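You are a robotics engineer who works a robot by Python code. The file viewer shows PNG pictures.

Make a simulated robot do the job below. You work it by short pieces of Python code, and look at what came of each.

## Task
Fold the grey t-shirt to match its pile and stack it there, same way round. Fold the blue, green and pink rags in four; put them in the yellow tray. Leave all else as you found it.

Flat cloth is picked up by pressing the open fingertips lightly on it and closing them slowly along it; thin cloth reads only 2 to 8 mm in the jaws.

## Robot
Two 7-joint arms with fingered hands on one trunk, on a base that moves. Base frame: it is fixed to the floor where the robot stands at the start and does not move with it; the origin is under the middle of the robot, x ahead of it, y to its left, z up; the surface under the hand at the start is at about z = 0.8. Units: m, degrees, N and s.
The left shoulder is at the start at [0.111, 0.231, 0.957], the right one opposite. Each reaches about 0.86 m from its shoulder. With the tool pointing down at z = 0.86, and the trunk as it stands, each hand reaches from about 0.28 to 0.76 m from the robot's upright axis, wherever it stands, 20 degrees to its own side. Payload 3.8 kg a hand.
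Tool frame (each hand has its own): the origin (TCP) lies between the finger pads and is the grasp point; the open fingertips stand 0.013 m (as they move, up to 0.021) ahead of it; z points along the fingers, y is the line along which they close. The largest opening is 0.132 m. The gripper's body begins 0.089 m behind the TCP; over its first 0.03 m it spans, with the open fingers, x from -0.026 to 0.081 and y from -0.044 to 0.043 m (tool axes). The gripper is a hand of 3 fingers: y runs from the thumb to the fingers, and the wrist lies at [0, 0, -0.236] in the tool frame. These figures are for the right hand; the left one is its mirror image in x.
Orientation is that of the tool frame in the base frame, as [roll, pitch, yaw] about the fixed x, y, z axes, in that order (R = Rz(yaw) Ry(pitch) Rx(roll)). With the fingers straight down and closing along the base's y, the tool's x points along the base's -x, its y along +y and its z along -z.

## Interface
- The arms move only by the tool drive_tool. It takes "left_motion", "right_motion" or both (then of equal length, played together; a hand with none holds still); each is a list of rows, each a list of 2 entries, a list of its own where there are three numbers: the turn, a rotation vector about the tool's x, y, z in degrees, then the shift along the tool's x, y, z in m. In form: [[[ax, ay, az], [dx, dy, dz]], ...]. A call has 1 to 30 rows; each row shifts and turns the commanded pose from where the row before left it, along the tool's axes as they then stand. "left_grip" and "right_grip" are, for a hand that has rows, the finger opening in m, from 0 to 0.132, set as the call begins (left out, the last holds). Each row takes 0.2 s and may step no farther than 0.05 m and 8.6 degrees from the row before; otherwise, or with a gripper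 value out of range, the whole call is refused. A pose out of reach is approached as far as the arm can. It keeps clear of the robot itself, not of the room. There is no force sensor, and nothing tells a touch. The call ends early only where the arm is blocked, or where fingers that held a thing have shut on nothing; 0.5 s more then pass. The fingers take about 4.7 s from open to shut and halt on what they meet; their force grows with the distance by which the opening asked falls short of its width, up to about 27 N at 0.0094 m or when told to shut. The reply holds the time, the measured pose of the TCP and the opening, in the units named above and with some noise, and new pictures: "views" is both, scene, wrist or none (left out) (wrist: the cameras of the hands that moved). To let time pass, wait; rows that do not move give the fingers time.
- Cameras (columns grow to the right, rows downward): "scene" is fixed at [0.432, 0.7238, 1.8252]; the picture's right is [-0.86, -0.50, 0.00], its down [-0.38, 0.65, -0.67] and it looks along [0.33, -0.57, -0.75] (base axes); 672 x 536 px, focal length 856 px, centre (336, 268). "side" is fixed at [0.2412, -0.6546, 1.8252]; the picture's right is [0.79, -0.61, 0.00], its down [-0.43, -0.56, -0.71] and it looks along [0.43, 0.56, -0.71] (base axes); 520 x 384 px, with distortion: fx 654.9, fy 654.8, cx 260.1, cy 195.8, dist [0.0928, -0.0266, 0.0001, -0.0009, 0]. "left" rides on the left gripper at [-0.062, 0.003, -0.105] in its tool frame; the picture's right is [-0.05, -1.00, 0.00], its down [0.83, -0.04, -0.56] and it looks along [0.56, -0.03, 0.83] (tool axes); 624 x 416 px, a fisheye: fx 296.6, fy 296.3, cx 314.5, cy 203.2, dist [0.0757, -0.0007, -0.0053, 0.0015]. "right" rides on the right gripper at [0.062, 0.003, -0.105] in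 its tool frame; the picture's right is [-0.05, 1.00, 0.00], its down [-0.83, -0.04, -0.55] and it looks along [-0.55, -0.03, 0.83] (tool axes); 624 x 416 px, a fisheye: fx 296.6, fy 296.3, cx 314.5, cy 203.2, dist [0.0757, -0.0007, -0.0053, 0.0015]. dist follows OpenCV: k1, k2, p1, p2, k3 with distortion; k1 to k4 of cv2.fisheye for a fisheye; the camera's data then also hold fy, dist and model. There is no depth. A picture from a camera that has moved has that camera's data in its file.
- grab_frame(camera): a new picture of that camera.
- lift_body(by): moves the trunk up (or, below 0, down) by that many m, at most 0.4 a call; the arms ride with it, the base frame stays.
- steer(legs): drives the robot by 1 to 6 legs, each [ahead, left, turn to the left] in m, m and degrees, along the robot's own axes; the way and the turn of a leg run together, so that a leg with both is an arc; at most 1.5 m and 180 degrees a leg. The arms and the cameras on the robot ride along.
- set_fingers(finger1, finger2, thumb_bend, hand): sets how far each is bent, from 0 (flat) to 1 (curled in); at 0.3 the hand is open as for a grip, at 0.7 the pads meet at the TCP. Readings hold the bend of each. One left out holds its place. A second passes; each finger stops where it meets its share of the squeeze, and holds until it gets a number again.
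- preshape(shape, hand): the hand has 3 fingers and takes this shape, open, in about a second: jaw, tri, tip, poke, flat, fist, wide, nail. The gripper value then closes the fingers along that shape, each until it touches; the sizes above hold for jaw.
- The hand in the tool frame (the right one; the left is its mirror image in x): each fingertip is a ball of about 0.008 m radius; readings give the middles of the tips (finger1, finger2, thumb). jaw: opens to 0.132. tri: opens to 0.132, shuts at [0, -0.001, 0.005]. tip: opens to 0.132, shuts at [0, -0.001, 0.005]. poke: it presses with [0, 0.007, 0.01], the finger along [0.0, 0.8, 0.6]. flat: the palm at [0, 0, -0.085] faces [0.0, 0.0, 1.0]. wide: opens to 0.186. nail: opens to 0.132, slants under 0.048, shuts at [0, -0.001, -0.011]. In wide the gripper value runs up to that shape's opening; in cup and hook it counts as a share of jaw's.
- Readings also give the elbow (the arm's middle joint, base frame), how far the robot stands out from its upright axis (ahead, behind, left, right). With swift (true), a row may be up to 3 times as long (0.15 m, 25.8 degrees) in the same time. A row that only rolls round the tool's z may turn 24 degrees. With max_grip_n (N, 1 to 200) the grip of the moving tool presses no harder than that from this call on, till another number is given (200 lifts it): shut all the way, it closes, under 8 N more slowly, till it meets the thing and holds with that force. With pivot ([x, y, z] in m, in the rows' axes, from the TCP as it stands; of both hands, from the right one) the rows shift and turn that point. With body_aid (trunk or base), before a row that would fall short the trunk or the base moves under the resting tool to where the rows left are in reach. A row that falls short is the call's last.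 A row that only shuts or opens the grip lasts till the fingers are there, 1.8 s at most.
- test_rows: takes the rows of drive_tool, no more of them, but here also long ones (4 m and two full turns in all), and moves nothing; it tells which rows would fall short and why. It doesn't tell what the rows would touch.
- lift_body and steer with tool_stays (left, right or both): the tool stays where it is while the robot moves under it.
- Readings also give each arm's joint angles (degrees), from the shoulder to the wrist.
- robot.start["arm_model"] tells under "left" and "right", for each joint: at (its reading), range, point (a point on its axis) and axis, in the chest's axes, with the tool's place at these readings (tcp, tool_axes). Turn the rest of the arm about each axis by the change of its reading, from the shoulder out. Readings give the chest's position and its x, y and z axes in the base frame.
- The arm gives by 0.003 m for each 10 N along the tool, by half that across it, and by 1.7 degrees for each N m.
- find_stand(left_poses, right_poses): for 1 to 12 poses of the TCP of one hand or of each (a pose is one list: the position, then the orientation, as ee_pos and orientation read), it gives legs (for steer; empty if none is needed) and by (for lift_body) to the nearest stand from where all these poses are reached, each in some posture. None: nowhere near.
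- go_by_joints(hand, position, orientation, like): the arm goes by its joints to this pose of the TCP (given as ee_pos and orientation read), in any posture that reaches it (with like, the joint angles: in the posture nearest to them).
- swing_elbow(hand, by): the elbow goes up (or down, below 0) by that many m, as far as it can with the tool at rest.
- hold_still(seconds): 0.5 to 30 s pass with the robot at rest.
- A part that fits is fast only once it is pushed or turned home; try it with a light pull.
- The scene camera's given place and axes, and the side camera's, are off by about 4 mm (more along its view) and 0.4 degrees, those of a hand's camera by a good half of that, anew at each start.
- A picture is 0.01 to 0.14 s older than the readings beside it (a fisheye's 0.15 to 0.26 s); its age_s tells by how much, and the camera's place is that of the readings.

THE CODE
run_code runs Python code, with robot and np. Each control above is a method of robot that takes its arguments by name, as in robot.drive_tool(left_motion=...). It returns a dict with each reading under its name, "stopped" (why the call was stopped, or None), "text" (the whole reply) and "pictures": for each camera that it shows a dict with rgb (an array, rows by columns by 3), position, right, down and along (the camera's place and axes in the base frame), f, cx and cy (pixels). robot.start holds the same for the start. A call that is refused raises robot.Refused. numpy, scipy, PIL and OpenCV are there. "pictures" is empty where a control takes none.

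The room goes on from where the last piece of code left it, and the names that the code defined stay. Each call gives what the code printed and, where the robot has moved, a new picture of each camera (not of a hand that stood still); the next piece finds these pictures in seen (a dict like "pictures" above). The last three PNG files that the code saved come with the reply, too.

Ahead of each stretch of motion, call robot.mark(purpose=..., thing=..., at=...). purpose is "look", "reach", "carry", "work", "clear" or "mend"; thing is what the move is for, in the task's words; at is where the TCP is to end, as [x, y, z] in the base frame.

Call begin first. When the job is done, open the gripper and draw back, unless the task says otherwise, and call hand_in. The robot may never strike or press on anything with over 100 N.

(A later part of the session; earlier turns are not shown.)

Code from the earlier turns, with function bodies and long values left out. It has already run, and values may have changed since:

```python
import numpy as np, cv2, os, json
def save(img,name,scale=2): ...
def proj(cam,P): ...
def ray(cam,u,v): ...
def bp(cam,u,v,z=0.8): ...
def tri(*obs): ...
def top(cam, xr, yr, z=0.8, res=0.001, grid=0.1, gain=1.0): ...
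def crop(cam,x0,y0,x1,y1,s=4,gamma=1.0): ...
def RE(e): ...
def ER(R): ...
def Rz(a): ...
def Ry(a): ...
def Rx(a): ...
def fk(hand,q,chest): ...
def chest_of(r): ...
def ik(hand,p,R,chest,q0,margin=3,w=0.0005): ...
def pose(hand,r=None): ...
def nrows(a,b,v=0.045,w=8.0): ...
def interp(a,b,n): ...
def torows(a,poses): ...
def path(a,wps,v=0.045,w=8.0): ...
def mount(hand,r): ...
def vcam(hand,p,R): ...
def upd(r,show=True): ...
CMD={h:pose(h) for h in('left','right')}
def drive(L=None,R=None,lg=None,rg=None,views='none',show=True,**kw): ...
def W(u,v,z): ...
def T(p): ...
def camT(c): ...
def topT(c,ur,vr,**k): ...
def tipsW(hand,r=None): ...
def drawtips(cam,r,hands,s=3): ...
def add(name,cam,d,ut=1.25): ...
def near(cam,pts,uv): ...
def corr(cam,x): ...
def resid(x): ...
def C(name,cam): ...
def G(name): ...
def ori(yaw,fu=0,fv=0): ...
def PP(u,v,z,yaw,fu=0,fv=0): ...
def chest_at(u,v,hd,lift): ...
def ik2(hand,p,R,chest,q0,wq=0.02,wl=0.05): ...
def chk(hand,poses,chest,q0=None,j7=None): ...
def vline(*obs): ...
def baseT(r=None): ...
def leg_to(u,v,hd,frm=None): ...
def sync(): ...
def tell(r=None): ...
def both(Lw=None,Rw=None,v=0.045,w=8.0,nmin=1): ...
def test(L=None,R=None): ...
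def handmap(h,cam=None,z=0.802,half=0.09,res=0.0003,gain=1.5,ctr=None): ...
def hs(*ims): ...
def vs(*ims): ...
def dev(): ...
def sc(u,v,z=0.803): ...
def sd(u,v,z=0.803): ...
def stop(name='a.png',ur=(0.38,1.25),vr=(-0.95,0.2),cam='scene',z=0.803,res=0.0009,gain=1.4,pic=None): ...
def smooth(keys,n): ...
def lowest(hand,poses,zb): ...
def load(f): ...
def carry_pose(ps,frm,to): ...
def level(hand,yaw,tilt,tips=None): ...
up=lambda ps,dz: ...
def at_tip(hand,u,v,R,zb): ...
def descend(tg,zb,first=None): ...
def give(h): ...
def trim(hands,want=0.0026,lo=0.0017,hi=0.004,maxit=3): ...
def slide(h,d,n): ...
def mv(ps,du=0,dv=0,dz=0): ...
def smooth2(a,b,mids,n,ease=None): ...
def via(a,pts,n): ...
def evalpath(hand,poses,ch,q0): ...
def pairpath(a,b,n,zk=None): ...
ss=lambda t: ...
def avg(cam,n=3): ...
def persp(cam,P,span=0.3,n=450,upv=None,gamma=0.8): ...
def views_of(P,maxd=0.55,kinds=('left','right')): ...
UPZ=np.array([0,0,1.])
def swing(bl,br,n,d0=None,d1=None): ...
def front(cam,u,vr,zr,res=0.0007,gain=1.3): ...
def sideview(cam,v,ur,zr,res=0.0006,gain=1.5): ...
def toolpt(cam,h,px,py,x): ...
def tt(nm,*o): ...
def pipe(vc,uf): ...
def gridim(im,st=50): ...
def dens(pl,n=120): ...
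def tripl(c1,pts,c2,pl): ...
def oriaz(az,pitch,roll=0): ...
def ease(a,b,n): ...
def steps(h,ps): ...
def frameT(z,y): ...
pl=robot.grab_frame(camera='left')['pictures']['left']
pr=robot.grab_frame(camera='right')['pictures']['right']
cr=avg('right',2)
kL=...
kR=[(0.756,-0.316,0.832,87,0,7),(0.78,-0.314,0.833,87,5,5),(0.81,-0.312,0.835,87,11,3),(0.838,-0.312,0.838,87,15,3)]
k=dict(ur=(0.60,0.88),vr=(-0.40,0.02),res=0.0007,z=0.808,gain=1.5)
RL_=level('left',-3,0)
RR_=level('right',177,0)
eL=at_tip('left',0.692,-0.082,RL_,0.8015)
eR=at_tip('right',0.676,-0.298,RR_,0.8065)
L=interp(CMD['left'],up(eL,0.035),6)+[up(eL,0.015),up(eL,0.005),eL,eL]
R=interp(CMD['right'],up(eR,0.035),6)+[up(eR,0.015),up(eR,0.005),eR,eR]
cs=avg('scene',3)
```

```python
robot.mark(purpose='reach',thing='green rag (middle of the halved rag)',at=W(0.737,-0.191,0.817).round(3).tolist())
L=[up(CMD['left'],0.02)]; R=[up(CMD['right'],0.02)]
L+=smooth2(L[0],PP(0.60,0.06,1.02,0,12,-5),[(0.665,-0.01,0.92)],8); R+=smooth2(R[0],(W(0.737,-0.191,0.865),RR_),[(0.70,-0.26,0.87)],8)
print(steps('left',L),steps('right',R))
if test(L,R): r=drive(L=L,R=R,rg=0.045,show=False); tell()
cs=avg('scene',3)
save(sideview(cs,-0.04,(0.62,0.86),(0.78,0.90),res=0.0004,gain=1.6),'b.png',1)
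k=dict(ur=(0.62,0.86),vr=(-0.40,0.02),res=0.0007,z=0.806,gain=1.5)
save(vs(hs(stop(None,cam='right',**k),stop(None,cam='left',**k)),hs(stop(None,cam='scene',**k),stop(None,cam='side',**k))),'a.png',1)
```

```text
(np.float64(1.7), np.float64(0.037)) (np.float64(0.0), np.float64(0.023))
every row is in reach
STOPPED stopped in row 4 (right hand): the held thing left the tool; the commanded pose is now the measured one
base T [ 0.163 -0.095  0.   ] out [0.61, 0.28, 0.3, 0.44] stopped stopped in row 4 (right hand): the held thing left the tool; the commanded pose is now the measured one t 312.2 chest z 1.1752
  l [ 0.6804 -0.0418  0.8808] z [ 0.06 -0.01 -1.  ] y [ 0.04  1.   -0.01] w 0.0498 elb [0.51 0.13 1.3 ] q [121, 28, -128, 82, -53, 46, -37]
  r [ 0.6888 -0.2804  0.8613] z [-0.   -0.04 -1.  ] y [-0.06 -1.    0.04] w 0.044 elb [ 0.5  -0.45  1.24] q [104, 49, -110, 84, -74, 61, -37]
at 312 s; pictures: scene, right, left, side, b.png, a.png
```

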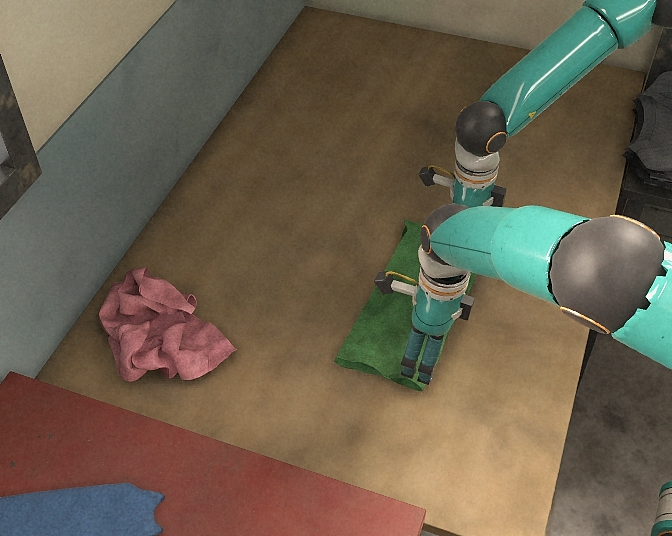

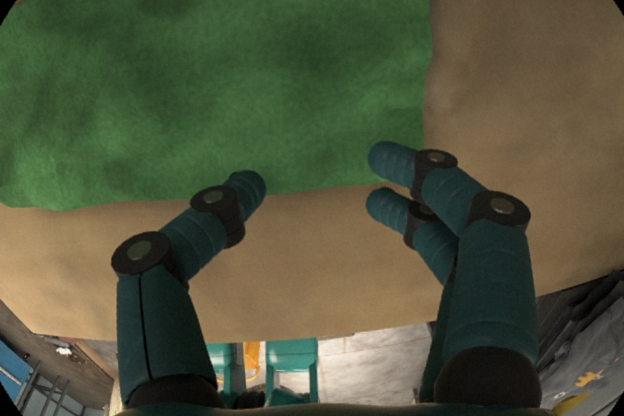

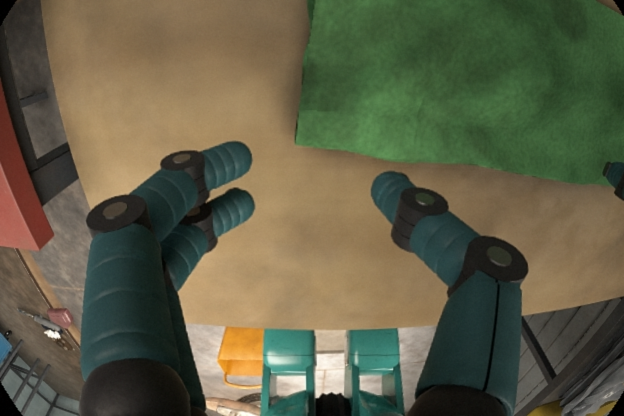

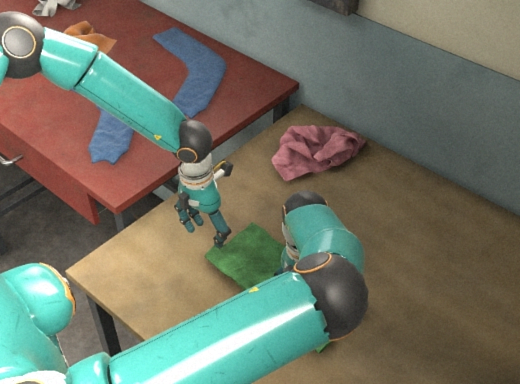

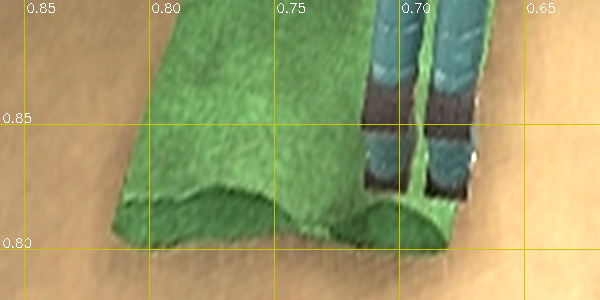

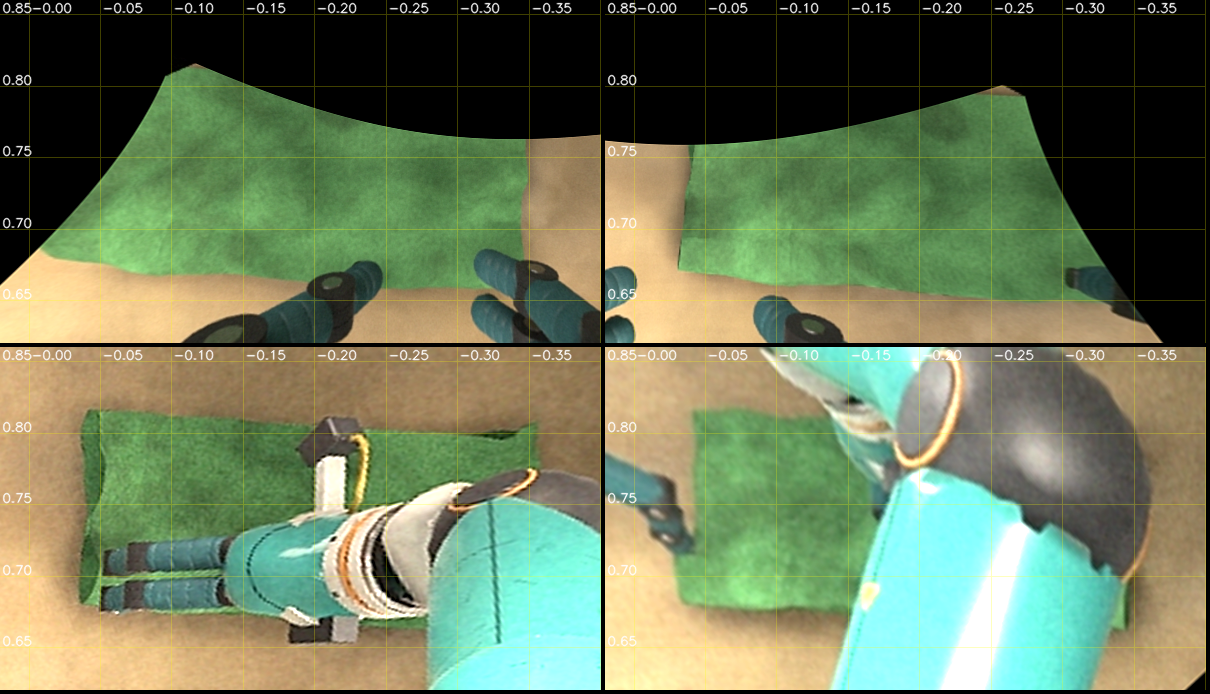

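```python
e=at_tip('right',0.734,-0.191,RR_,0.8025)
L=interp(CMD['left'],PP(0.60,0.06,1.02,0,12,-5),9)
R=interp(CMD['right'],up(e,0.035),5)+[up(e,0.018),up(e,0.008),up(e,0.003),e]
print(steps('left',L),steps('right',R))
if test(L,R): r=drive(L=L,R=R,show=False); trim(['right']); dev()
save(hs(handmap('right',robot.grab_frame(camera='right')['pictures']['right'],z=0.808,half=0.17,res=0.0006),stop(None,cam='scene',**k)),'a.png',1)
```

```text
(np.float64(1.1), np.float64(0.021)) (np.float64(0.1), np.float64(0.02))
every row is in reach
give {'right': np.float64(2.4)}
left dev mm [-1.2 -0.4 -0.1] rot [-0.2 -0.1  0. ] w 0.0498 tips [[-12.2, 33.9, 5.0], [11.4, 32.9, 5.0], [0.1, -34.1, 3.5]] tipz [1.0068 1.0019 1.0113] [0.55, 0.55, 0.55]
right dev mm [1.  0.4 2.4] rot [ 0.2  0.1 -0.2] w 0.0445 tips [[12.0, 29.9, 4.5], [-11.8, 29.9, 5.3], [0.0, -30.5, 4.3]] tipz [0.8066 0.8058 0.805 ] [0.56, 0.56, 0.57]
at 315 s; pictures: scene, right, left, side, a.png
```

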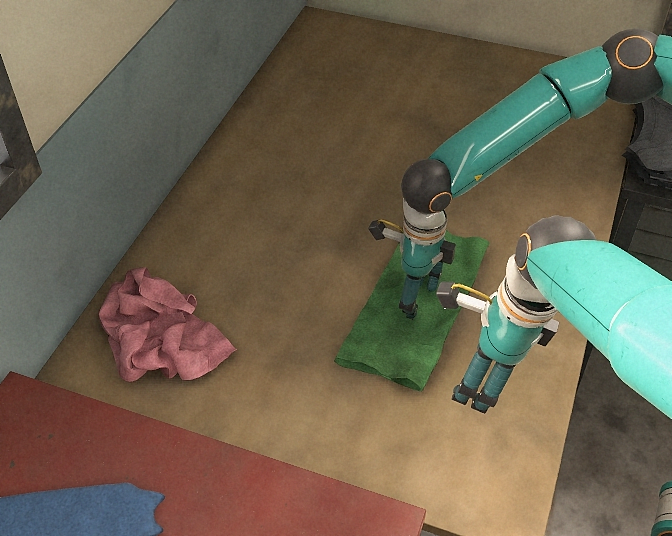

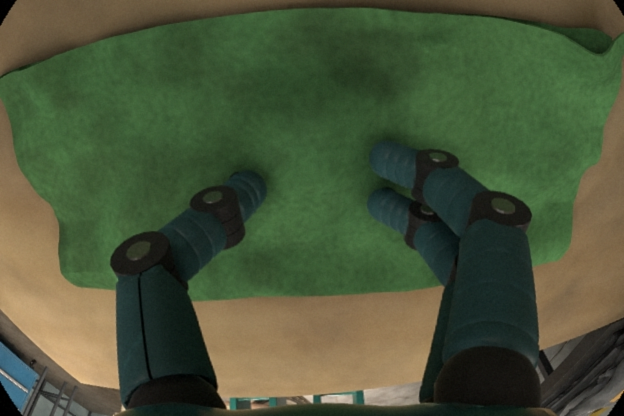

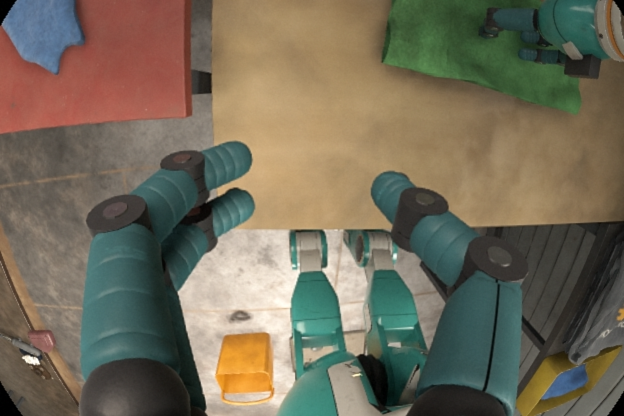

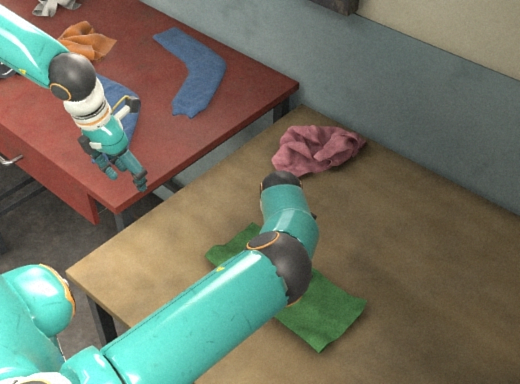

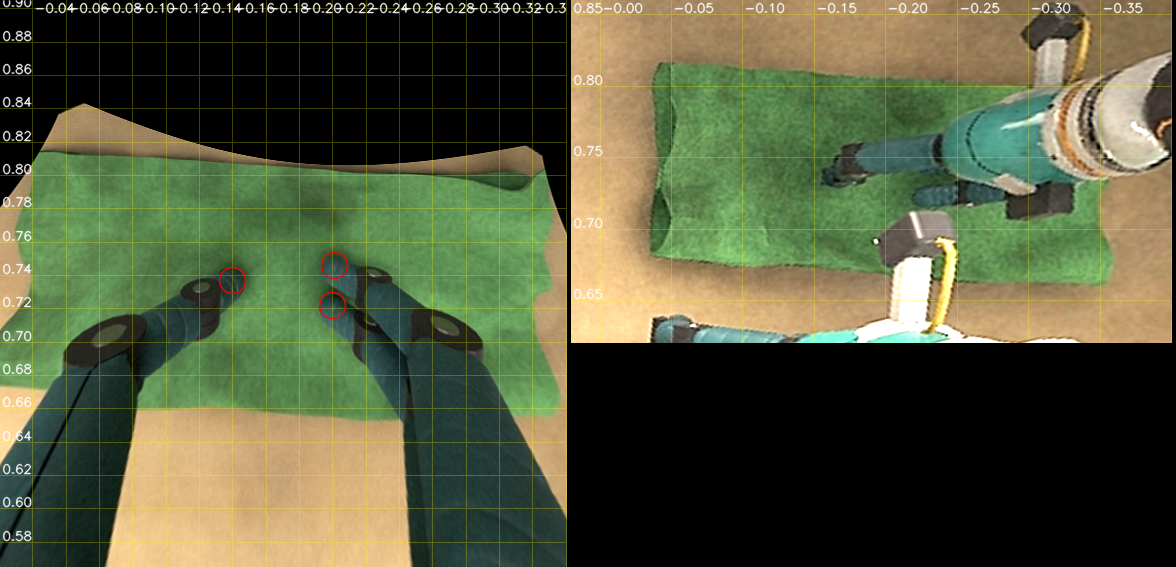

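```python
robot.mark(purpose='work',thing='green rag (second fold)',at=W(0.734,-0.191,1.02).round(3).tolist())
drive(R=[CMD['right']]*2,rg=0.0,show=False,max_grip_n=12); dev()
c1=G('right')
a=CMD['right']
drive(R=[up(a,z) for z in (0.008,0.02,0.036,0.053,0.066)],show=False); dev()
c2=G('right')
save(hs(crop(c1,0,0,624,416,1.1,0.7),crop(c2,0,0,624,416,1.1,0.7)),'b.png',1)
save(hs(persp(avg('scene'),W(0.735,-0.19,0.83),0.36,560)[0],persp(avg('side'),W(0.735,-0.19,0.83),0.36,560)[0]),'a.png',1)
```

```text
left dev mm [-0.9 -0.5 -0.1] rot [-0.3 -0.1  0. ] w 0.0498 tips [[-12.2, 33.9, 5.0], [11.4, 32.9, 5.0], [0.1, -34.1, 3.5]] tipz [1.0068 1.0019 1.0113] [0.55, 0.55, 0.55]
right dev mm [ 0.4 -0.5  1.6] rot [-0.1  0.1 -0.2] w 0.0045 tips [[11.8, 1.9, 3.6], [-12.0, 0.7, 4.0], [0.4, -14.8, 3.0]] tipz [0.8059 0.8054 0.8059] [0.73, 0.73, 0.65]
left dev mm [-0.3 -0.5  0.2] rot [-0.2 -0.1 -0.1] w 0.0498 tips [[-12.2, 33.9, 5.0], [11.4, 32.9, 5.0], [0.1, -34.1, 3.5]] tipz [1.0071 1.0022 1.0116] [0.55, 0.55, 0.55]
right dev mm [ 0.  -0.4  0.4] rot [-0.2  0.1 -0.3] w 0.0035 tips [[12.0, 1.7, 3.8], [-12.2, 2.5, 4.9], [0.4, -14.8, 3.0]] tipz [0.8705 0.8694 0.8707] [0.73, 0.72, 0.65]
at 319 s; pictures: scene, right, side, b.png, a.png
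```

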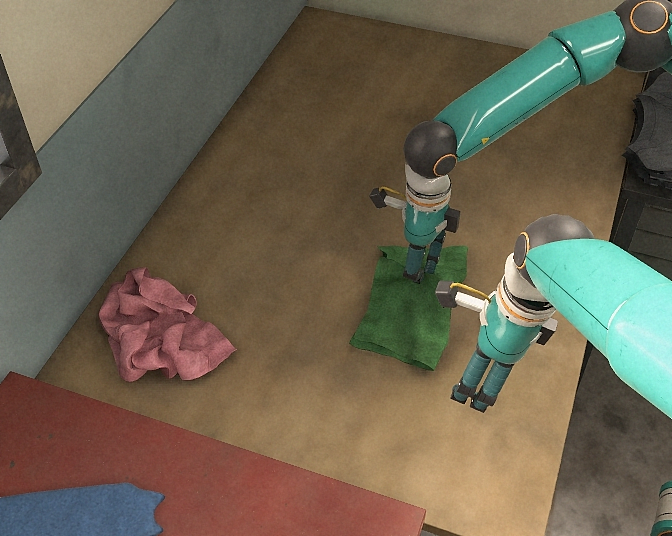

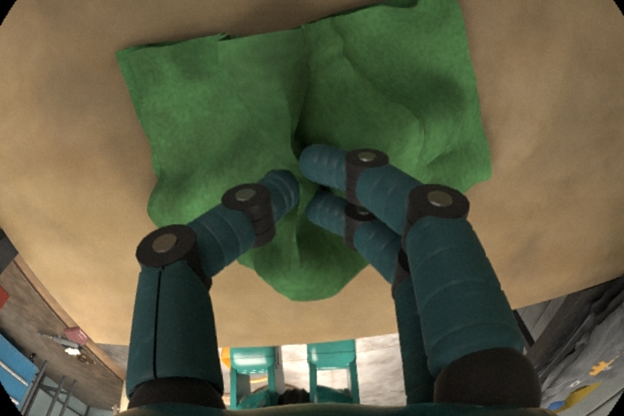

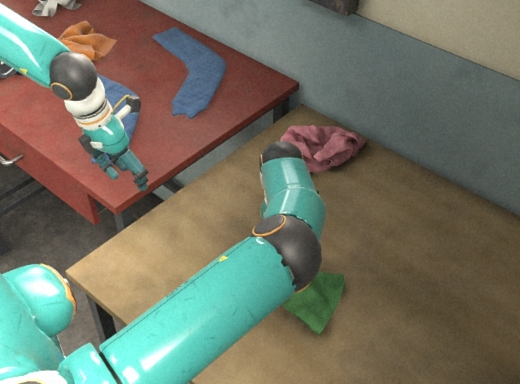

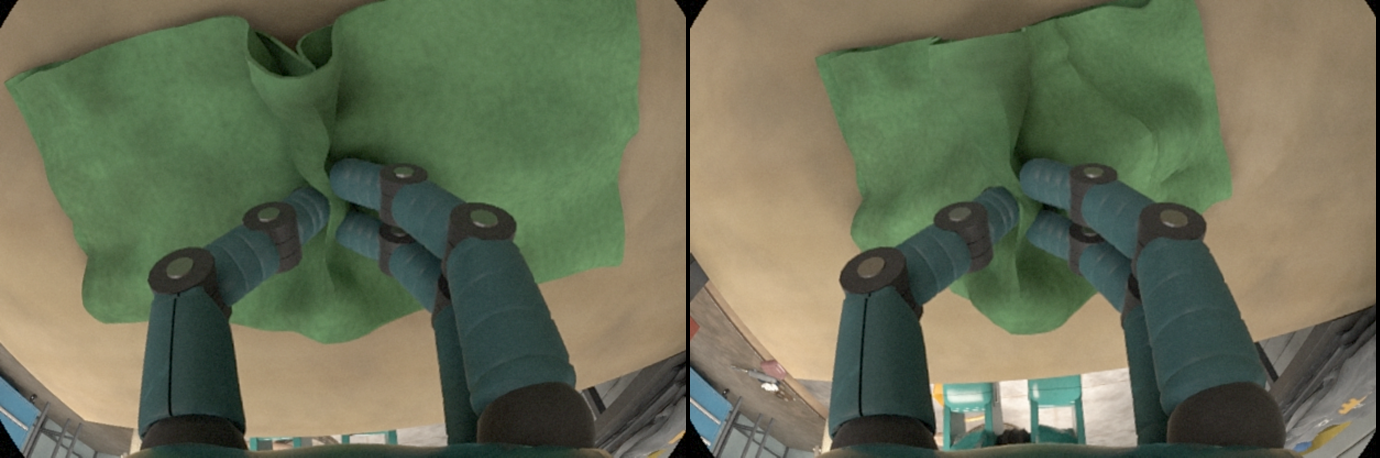

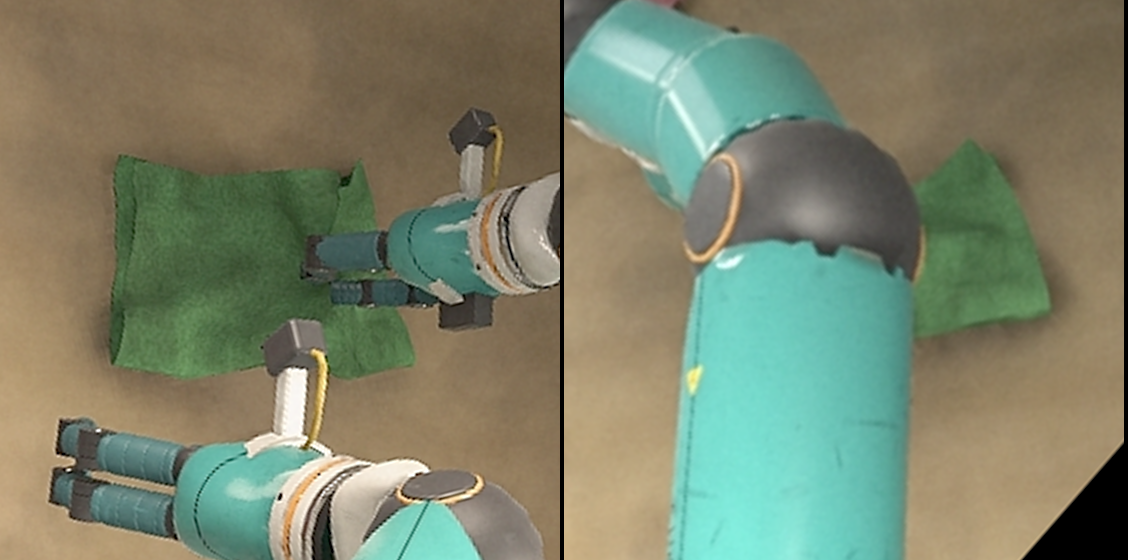

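```python
a=CMD['right']
drive(R=[up(a,z) for z in (0.015,0.035,0.055,0.075,0.095,0.115,0.13,0.14)],show=False); dev()
cs=avg('scene'); cl=avg('left',2); cr=avg('right',2)
save(hs(sideview(cs,-0.18,(0.60,0.88),(0.8,1.1)),persp(cl,W(0.735,-0.19,0.94),0.3,500,UPZ)[0],crop(cr,150,0,480,330,1.5,0.7)),'a.png',1)
```

```text
left dev mm [-0.3 -0.5 -0.2] rot [-0.2 -0.  -0.1] w 0.0498 tips [[-12.2, 33.9, 5.0], [11.4, 32.9, 5.0], [0.1, -34.1, 3.5]] tipz [1.0066 1.0018 1.0112] [0.55, 0.55, 0.55]
right dev mm [-0.  -0.8  0.5] rot [-0.1  0.  -0.3] w 0.0035 tips [[12.0, 1.7, 3.8], [-12.2, 2.5, 4.9], [0.4, -14.8, 3.0]] tipz [1.0106 1.0095 1.0108] [0.73, 0.72, 0.65]
at 321 s; pictures: scene, right, side, a.png
```

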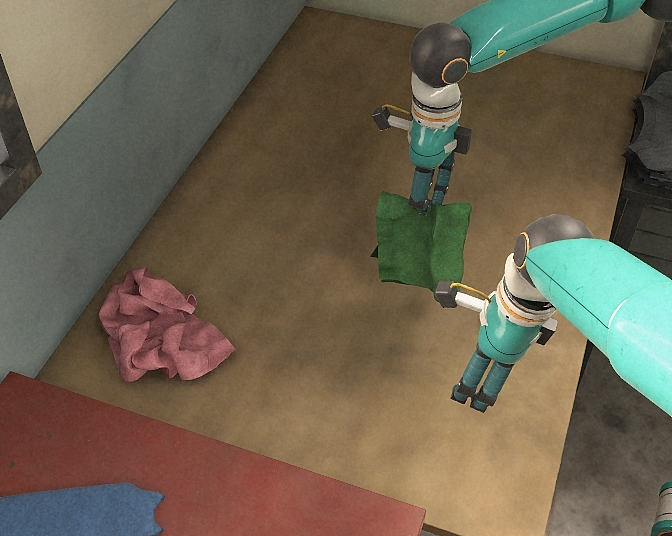

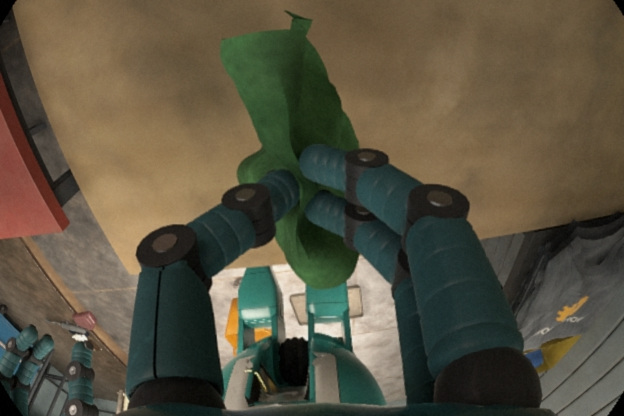

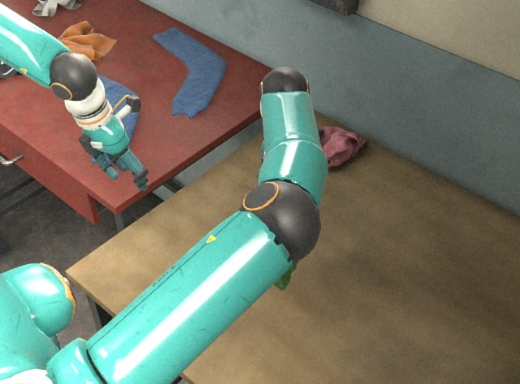

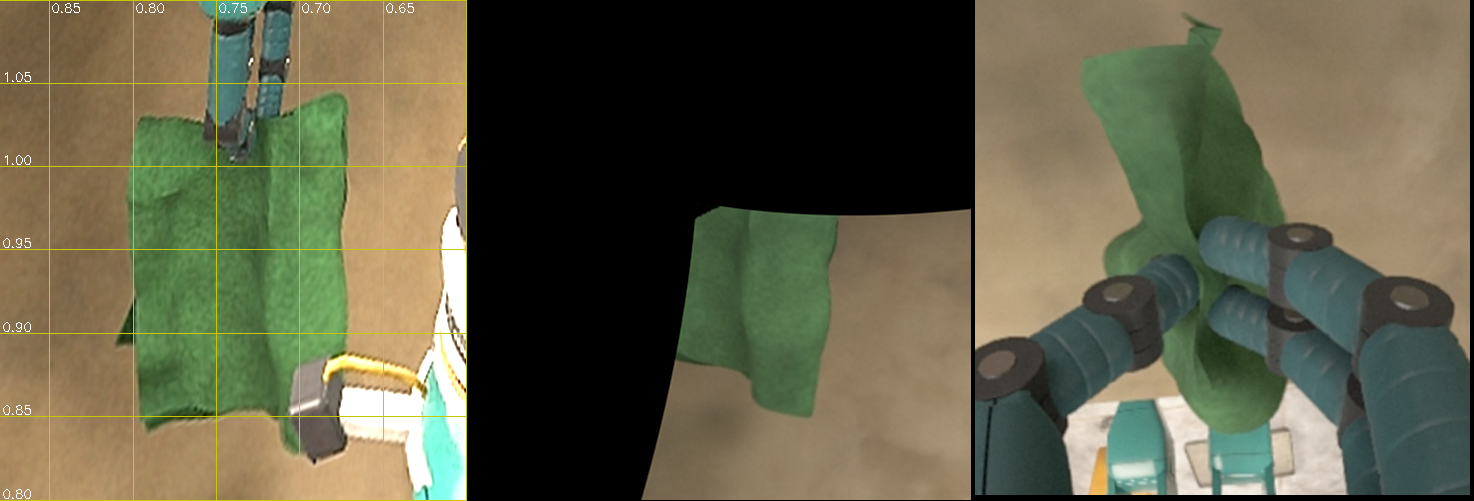

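```python
B1=(0.10,-0.16,-70)
above=PP(0.003,-0.535,1.05,0,0,0)
pre=carry_pose(above,baseT(),B1); print(T(pre[0]))
R_=ease(CMD['right'],pre,1); R_=interp(CMD['right'],pre,14)
lay2=[above,PP(0.003,-0.60,0.99,0,0,6),PP(0.003,-0.68,0.94,0,0,12),PP(0.003,-0.735,0.88,0,0,15),PP(0.003,-0.74,0.85,0,0,15),PP(0.003,-0.76,0.87,0,0,8),PP(0.003,-0.74,1.0,0,0,0)]
chk('right',lay2,chest_at(*B1,0.23),[110,75,-90,130,-80,80,60])
print(steps('right',R_))
if test(R=R_):
    robot.mark(purpose='carry',thing='green rag',at=W(0.003,-0.735,0.85).round(3).tolist())
    drive(R=R_,show=False)
    r=robot.steer(legs=[leg_to(*B1)]); upd(r,False); sync(); tell()
    c=avg('right',2)
    save(hs(topT(c,(-0.2,0.3),(-0.95,-0.45),z=0.867,res=0.001,gain=1.3,grid=0.05),topT(c,(-0.2,0.3),(-0.95,-0.45),z=0.815,res=0.001,gain=1.3,grid=0.05)),'b.png',1)
```

```text
[ 0.48269026 -0.3141065   1.05      ]
  r [ 0.003 -0.535  1.05 ] [120.  88. -85. 137. -67.  84.  93.] err 0.000 0.0 elbow [-0.3  -0.52  1.31] wrist [ 0.   -0.54  1.29] 
  r [ 0.003 -0.6    0.99 ] [110.  84. -90. 122. -71.  80.  79.] err 0.000 0.0 elbow [-0.28 -0.55  1.28] wrist [ 0.   -0.62  1.23] 
  r [ 0.003 -0.68   0.94 ] [103.  74. -92.  99. -69.  80.  62.] err 0.000 0.0 elbow [-0.24 -0.58  1.24] wrist [ 0.   -0.73  1.17] 
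  r [ 0.003 -0.735  0.88 ] [ 97.  64. -94.  78. -67.  80.  49.] err 0.000 0.0 elbow [-0.2 -0.6  1.2] wrist [ 0.   -0.8   1.11] 
  r [ 0.003 -0.74   0.85 ] [ 93.  62. -93.  74. -68.  78.  47.] err 0.000 0.0 elbow [-0.19 -0.6   1.18] wrist [ 0.   -0.8   1.08] 
  r [ 0.003 -0.76   0.87 ] [ 95.  64. -92.  79. -74.  76.  51.] err 0.000 0.0 elbow [-0.2 -0.6  1.2] wrist [ 0.   -0.79  1.1 ] 
  r [ 0.003 -0.74   1.   ] [110.  75. -91.  95. -74.  82.  61.] err 0.000 0.0 elbow [-0.24 -0.57  1.27] wrist [ 0.   -0.74  1.24] 
(np.float64(7.6), np.float64(0.02))
every row is in reach
base T [  0.111  -0.161 -67.9  ] out [0.49, 0.28, 0.47, 0.54] stopped None t 328.5 chest z 1.1748
  l [ 0.4095 -0.5023  1.0197] z [ 0.   -0.23 -0.97] y [ 0.93  0.37 -0.08] w 0.0498 elb [ 0.56 -0.23  1.39] q [138, 64, -125, 120, -73, 49, -21]
  r [ 0.0191 -0.534   1.0502] z [-0.  0. -1.] y [-0.04  1.    0.  ] w 0.0018 elb [-0.26 -0.49  1.38] q [144, 82, -122, 134, -64, 69, 84]
at 329 s; pictures: scene, right, left, side, b.png
```

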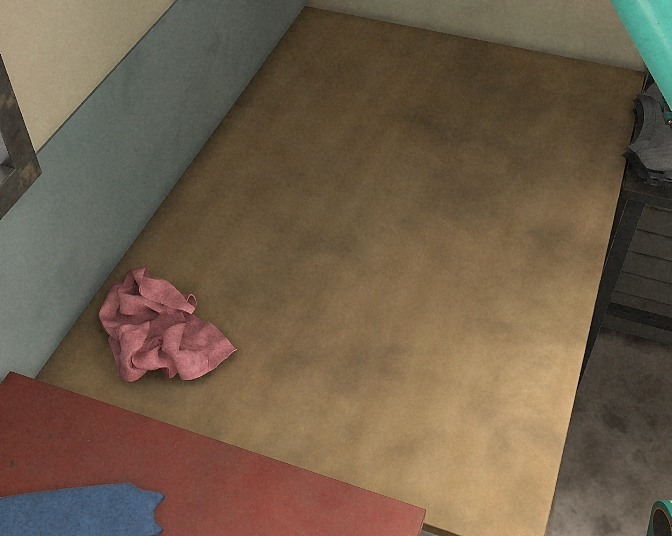

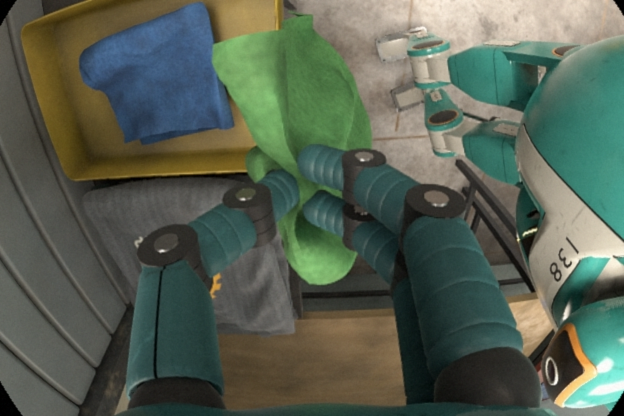

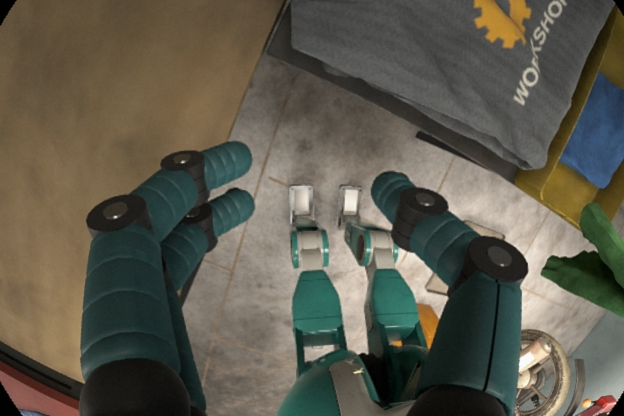

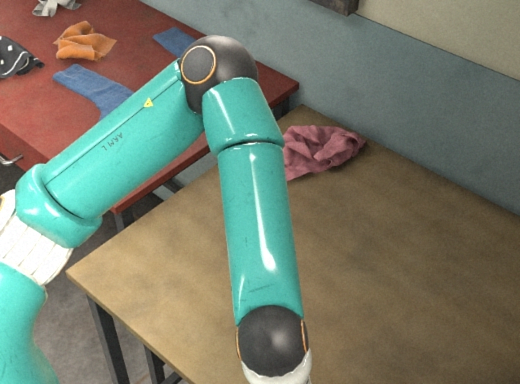

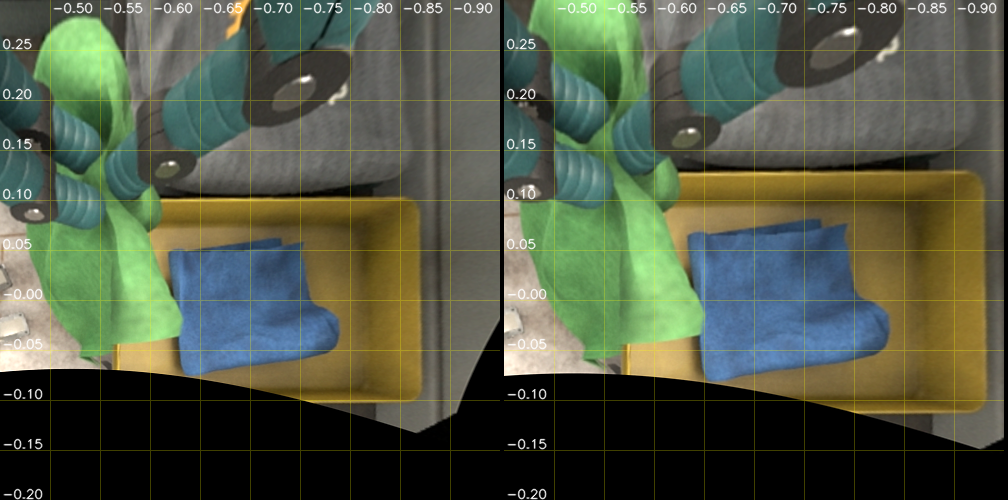

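```python
keys=[(0.019,-0.534,1.05,2,0,0),(0.008,-0.518,1.008,1,0,0),(0.004,-0.545,0.982,0,0,3),(0.003,-0.60,0.965,0,0,8),(0.003,-0.655,0.942,0,0,13),(0.003,-0.70,0.912,0,0,16)]
R_=smooth(keys,13)
if test(R=R_):
    drive(R=R_,show=False); tell()
    c=avg('right',2); cl=avg('left',2)
    save(hs(crop(c,100,0,560,330,1.8,0.7),persp(cl,W(0.02,-0.65,0.87),0.32,594,UPZ,gamma=0.6)[0]),'a.png',1)
```

```text
every row is in reach
base T [  0.111  -0.161 -67.9  ] out [0.58, 0.28, 0.47, 0.51] stopped None t 332.3 chest z 1.1749
  l [ 0.4096 -0.5031  1.0199] z [ 0.   -0.22 -0.97] y [ 0.93  0.37 -0.08] w 0.0498 elb [ 0.56 -0.23  1.39] q [138, 64, -125, 120, -73, 49, -21]
  r [ 0.003  -0.6999  0.9117] z [-0.    0.28 -0.96] y [0.   0.96 0.28] w 0.0018 elb [-0.19 -0.58  1.28] q [109, 65, -118, 84, -52, 71, 46]
at 332 s; pictures: scene, right, side, a.png
```

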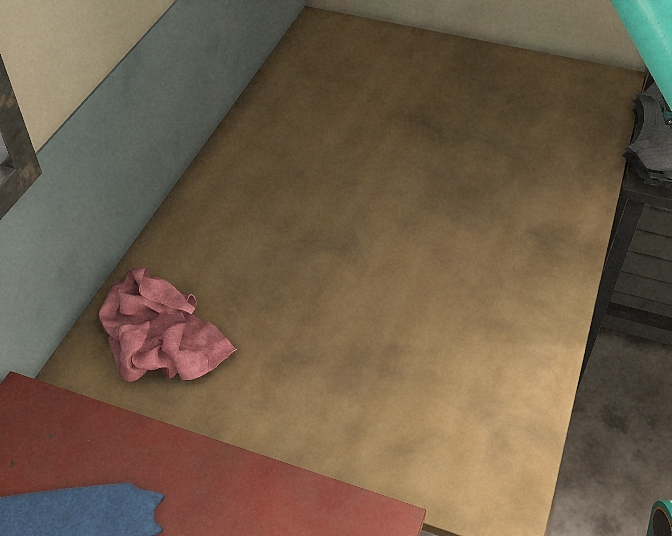

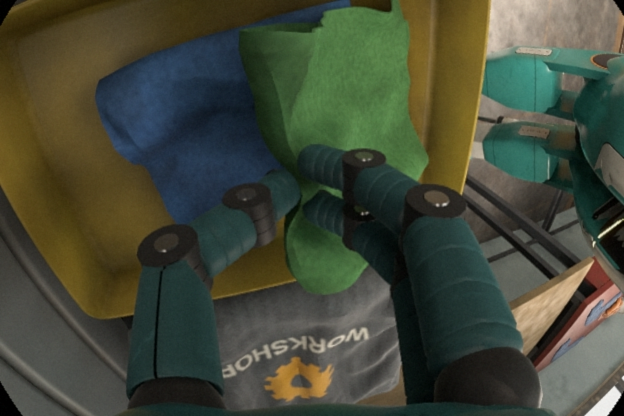

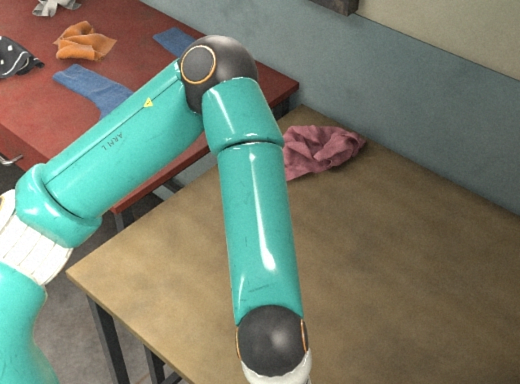

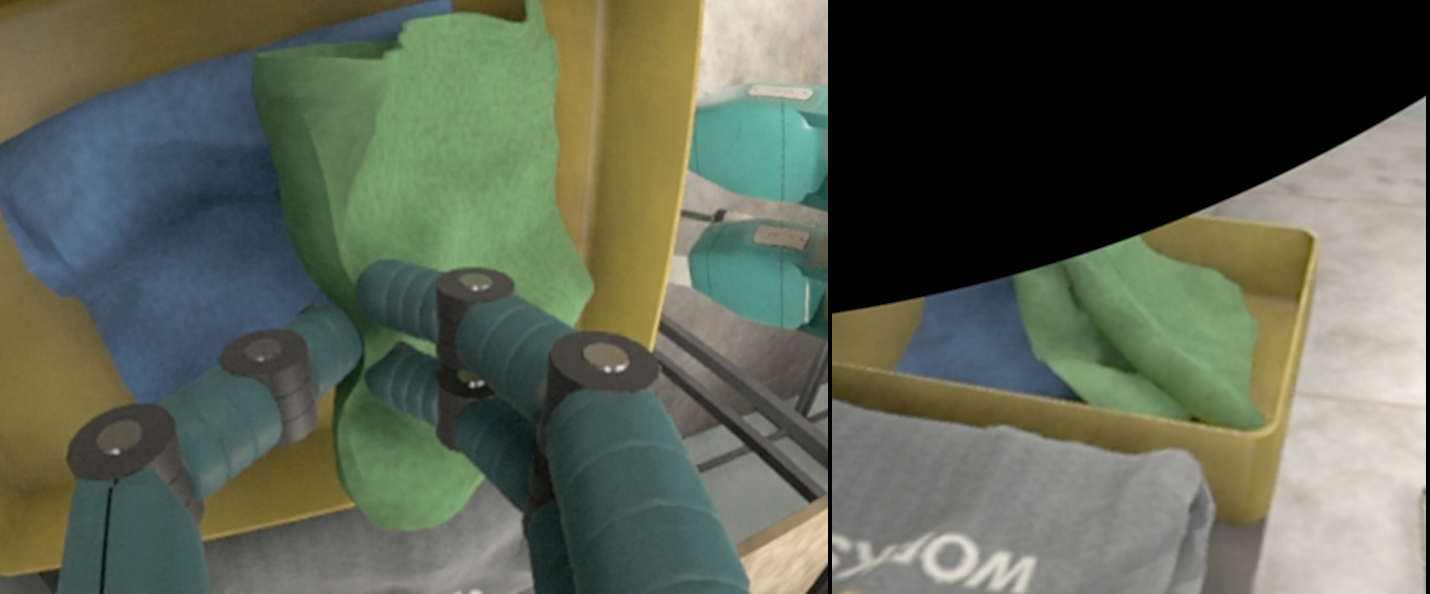

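```python
keys=[(0.003,-0.70,0.912,0,0,16),(0.003,-0.723,0.882,0,0,18),(0.003,-0.733,0.853,0,0,18)]
drive(R=smooth(keys,4),show=False)
robot.mark(purpose='clear',thing='green rag',at=W(0.003,-0.77,0.98).round(3).tolist())
drive(R=[CMD['right']]*2,rg=0.032,show=False); dev(); tell()
c=avg('right',2); cl=avg('left',2)
save(hs(crop(c,100,0,560,330,1.8,0.7),persp(cl,W(0.02,-0.65,0.85),0.32,594,UPZ,gamma=0.6)[0]),'a.png',1)
```

```text
left dev mm [ 0.  -0.5  0.1] rot [ 0.1  0.1 -0. ] w 0.0498 tips [[-12.2, 33.9, 5.0], [11.4, 32.9, 5.0], [0.1, -34.1, 3.5]] tipz [1.0066 1.0018 1.0112] [0.55, 0.55, 0.55]
right dev mm [-0.2 -0.4  0. ] rot [0.2 0.2 0.1] w 0.0325 tips [[11.5, 23.6, 5.3], [-12.1, 23.9, 4.4], [-0.2, -25.8, 4.3]] tipz [0.8472 0.8481 0.833 ] [0.6, 0.6, 0.6]
base T [  0.111  -0.161 -67.9  ] out [0.62, 0.28, 0.47, 0.48] stopped None t 334.9 chest z 1.1749
  l [ 0.4095 -0.5028  1.0198] z [ 0.   -0.22 -0.97] y [ 0.93  0.37 -0.08] w 0.0498 elb [ 0.56 -0.23  1.39] q [138, 64, -125, 120, -73, 49, -21]
  r [ 0.0028 -0.7334  0.853 ] z [-0.    0.31 -0.95] y [0.   0.95 0.31] w 0.0325 elb [-0.15 -0.6   1.22] q [99, 57, -116, 68, -50, 72, 37]
at 335 s; pictures: scene, right, side, a.png
```

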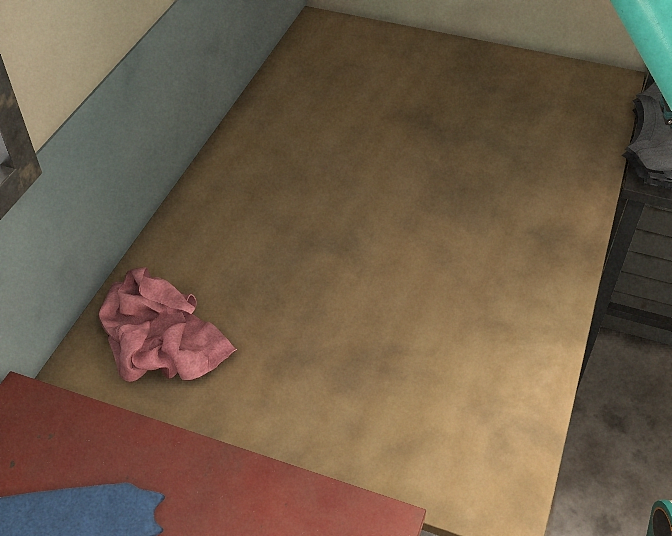

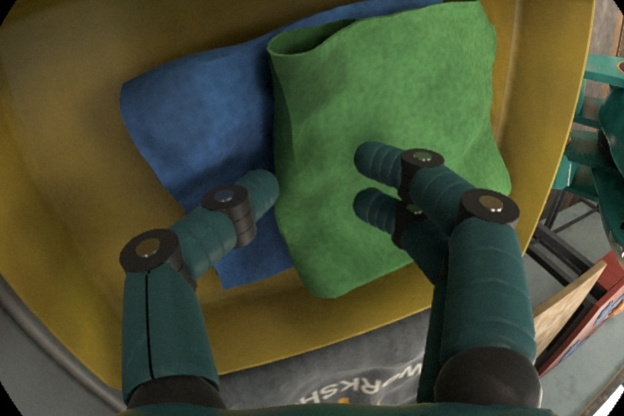

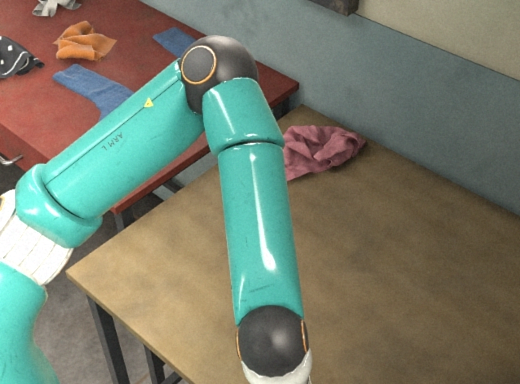

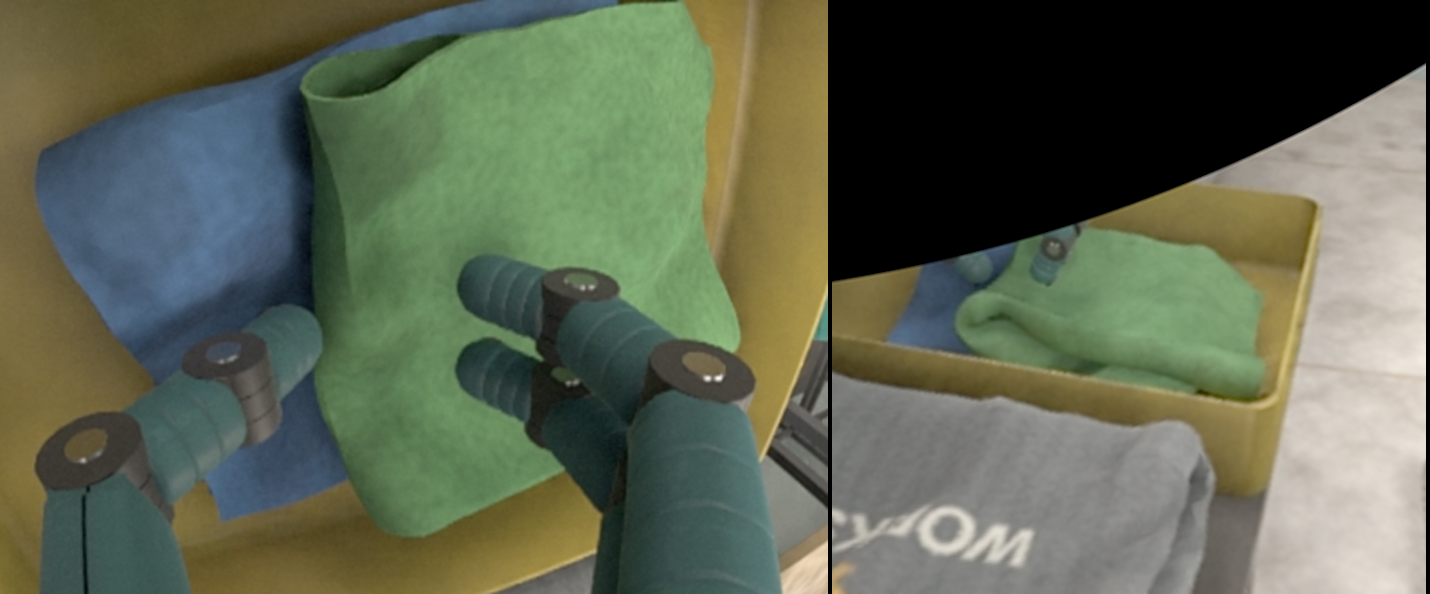

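```python
keys=[(0.003,-0.733,0.853,0,0,18),(0.003,-0.750,0.862,0,0,12),(0.004,-0.757,0.895,0,0,8),(0.01,-0.73,0.96,0,0,3),(0.025,-0.69,1.02,0,0,0)]
drive(R=smooth(keys,8),show=False); tell()
c=avg('right',3); cl=avg('left',3)
save(hs(topT(c,(-0.12,0.14),(-0.90,-0.54),z=0.835,res=0.0006,gain=1.4,grid=0.05),persp(cl,W(0.02,-0.65,0.85),0.32,594,UPZ,gamma=0.6)[0]),'a.png',1)
PK=W(1.07,-0.005,0.82)
print(views_of(PK,0.5))
```

```text
base T [  0.111  -0.161 -67.9  ] out [0.53, 0.28, 0.47, 0.52] stopped None t 337.6 chest z 1.1744
  l [ 0.4095 -0.5029  1.0198] z [ 0.   -0.22 -0.97] y [ 0.93  0.37 -0.08] w 0.0498 elb [ 0.56 -0.23  1.39] q [138, 64, -125, 120, -73, 49, -21]
  r [ 0.0251 -0.6902  1.02  ] z [ 0.    0.01 -1.  ] y [0.   1.   0.01] w 0.0325 elb [-0.21 -0.54  1.35] q [128, 72, -120, 102, -63, 69, 63]
[(np.float64(0.37), 'pics/050_left.json', 'left'), (np.float64(0.4), 'pics/074_left.json', 'left'), (np.float64(0.41), 'pics/288_left.json', 'left')]
at 338 s; pictures: scene, right, side, a.png
```

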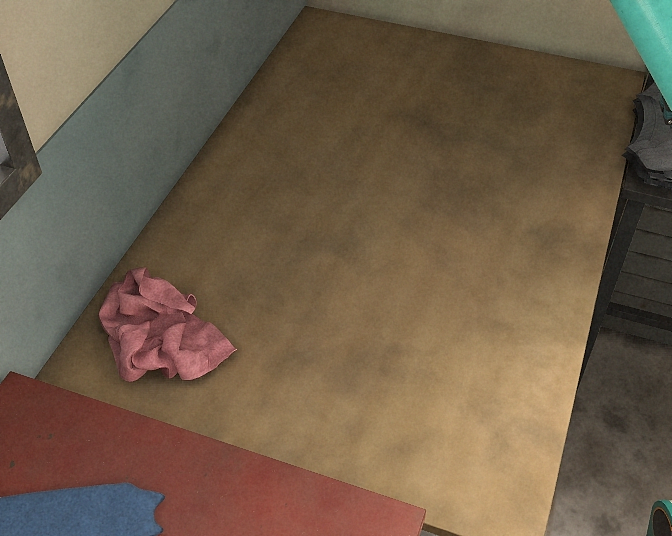

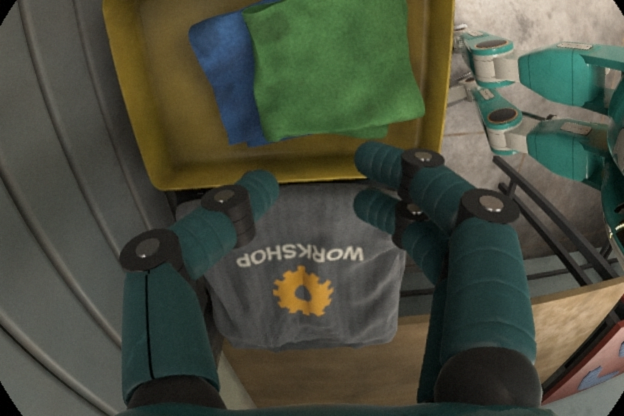

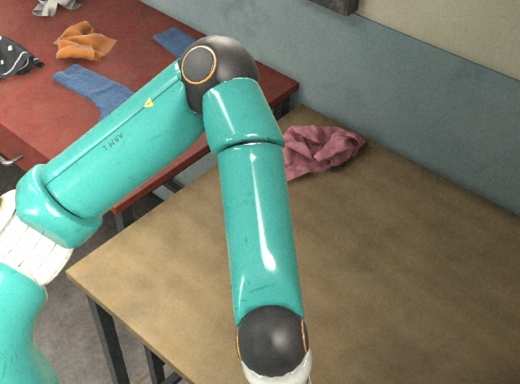

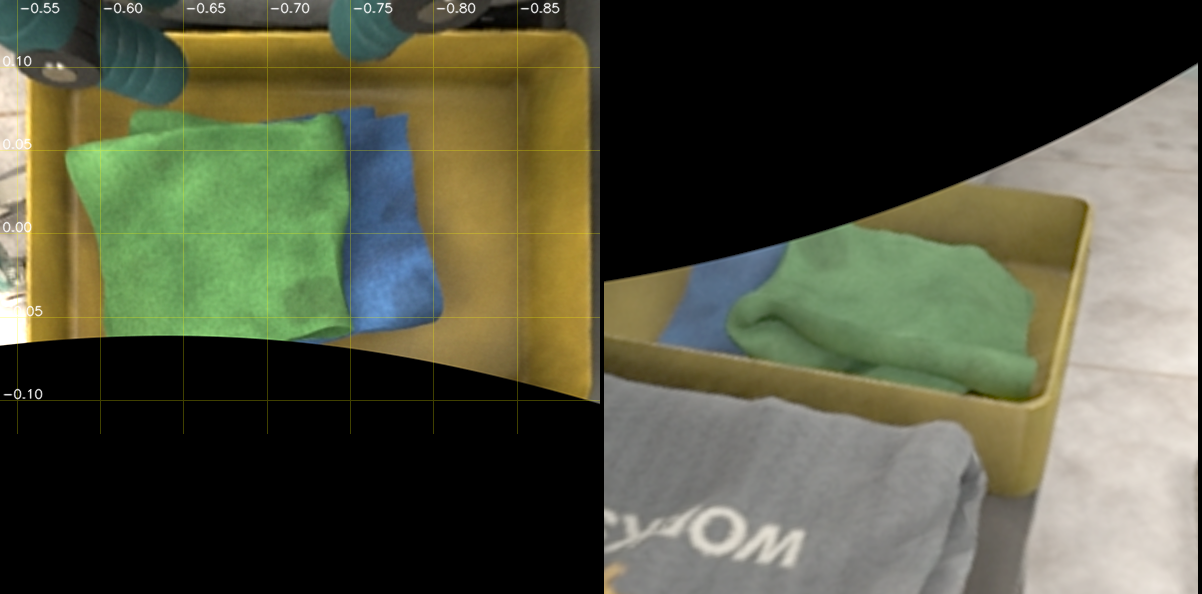

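```python
cs=avg('scene',10); im,vsn=persp(cs,PK,0.28,900,gamma=0.75)
bl=cv2.GaussianBlur(im,(0,0),6); save(gridim(np.clip(im*1.8-bl*0.8,0,255).astype(np.uint8)),'b.png',1)
vv=views_of(PK,0.62); print([(d,f) for d,f,k_ in vv])
ims=[]; VK={}
for d,f,k_ in vv[:8]:
    c=C(k_,load(f)); im,vc_=persp(c,PK,0.28,400,gamma=0.7); VK[f[5:8]]=vc_; im=im.copy(); cv2.putText(im,f[5:8]+str(T(np.array(c['position'])).round(2)),(5,18),0,0.5,(255,255,255),1); ims.append(im)
while len(ims)<8: ims.append(np.zeros((400,400,3),np.uint8))
save(vs(hs(*ims[:4]),hs(*ims[4:])),'a.png',1)
```

```text
[(np.float64(0.37), 'pics/050_left.json'), (np.float64(0.4), 'pics/074_left.json'), (np.float64(0.41), 'pics/288_left.json'), (np.float64(0.51), 'pics/044_left.json'), (np.float64(0.51), 'pics/603_left.json'), (np.float64(0.52), 'pics/306_right.json'), (np.float64(0.53), 'pics/616_right.json'), (np.float64(0.55), 'pics/034_left.json'), (np.float64(0.55), 'pics/540_left.json'), (np.float64(0.55), 'pics/549_left.json'), (np.float64(0.56), 'pics/266_left.json'), (np.float64(0.56), 'pics/500_right.json'), (np.float64(0.58), 'pics/526_left.json'), (np.float64(0.59), 'pics/355_right.json'), (np.float64(0.59), 'pics/495_right.json'), (np.float64(0.59), 'pics/513_left.json'), (np.float64(0.61), 'pics/299_right.json'), (np.float64(0.61), 'pics/603_right.json'), (np.float64(0.62), 'pics/254_left.json')]
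at 338 s; pictures: b.png, a.png
```

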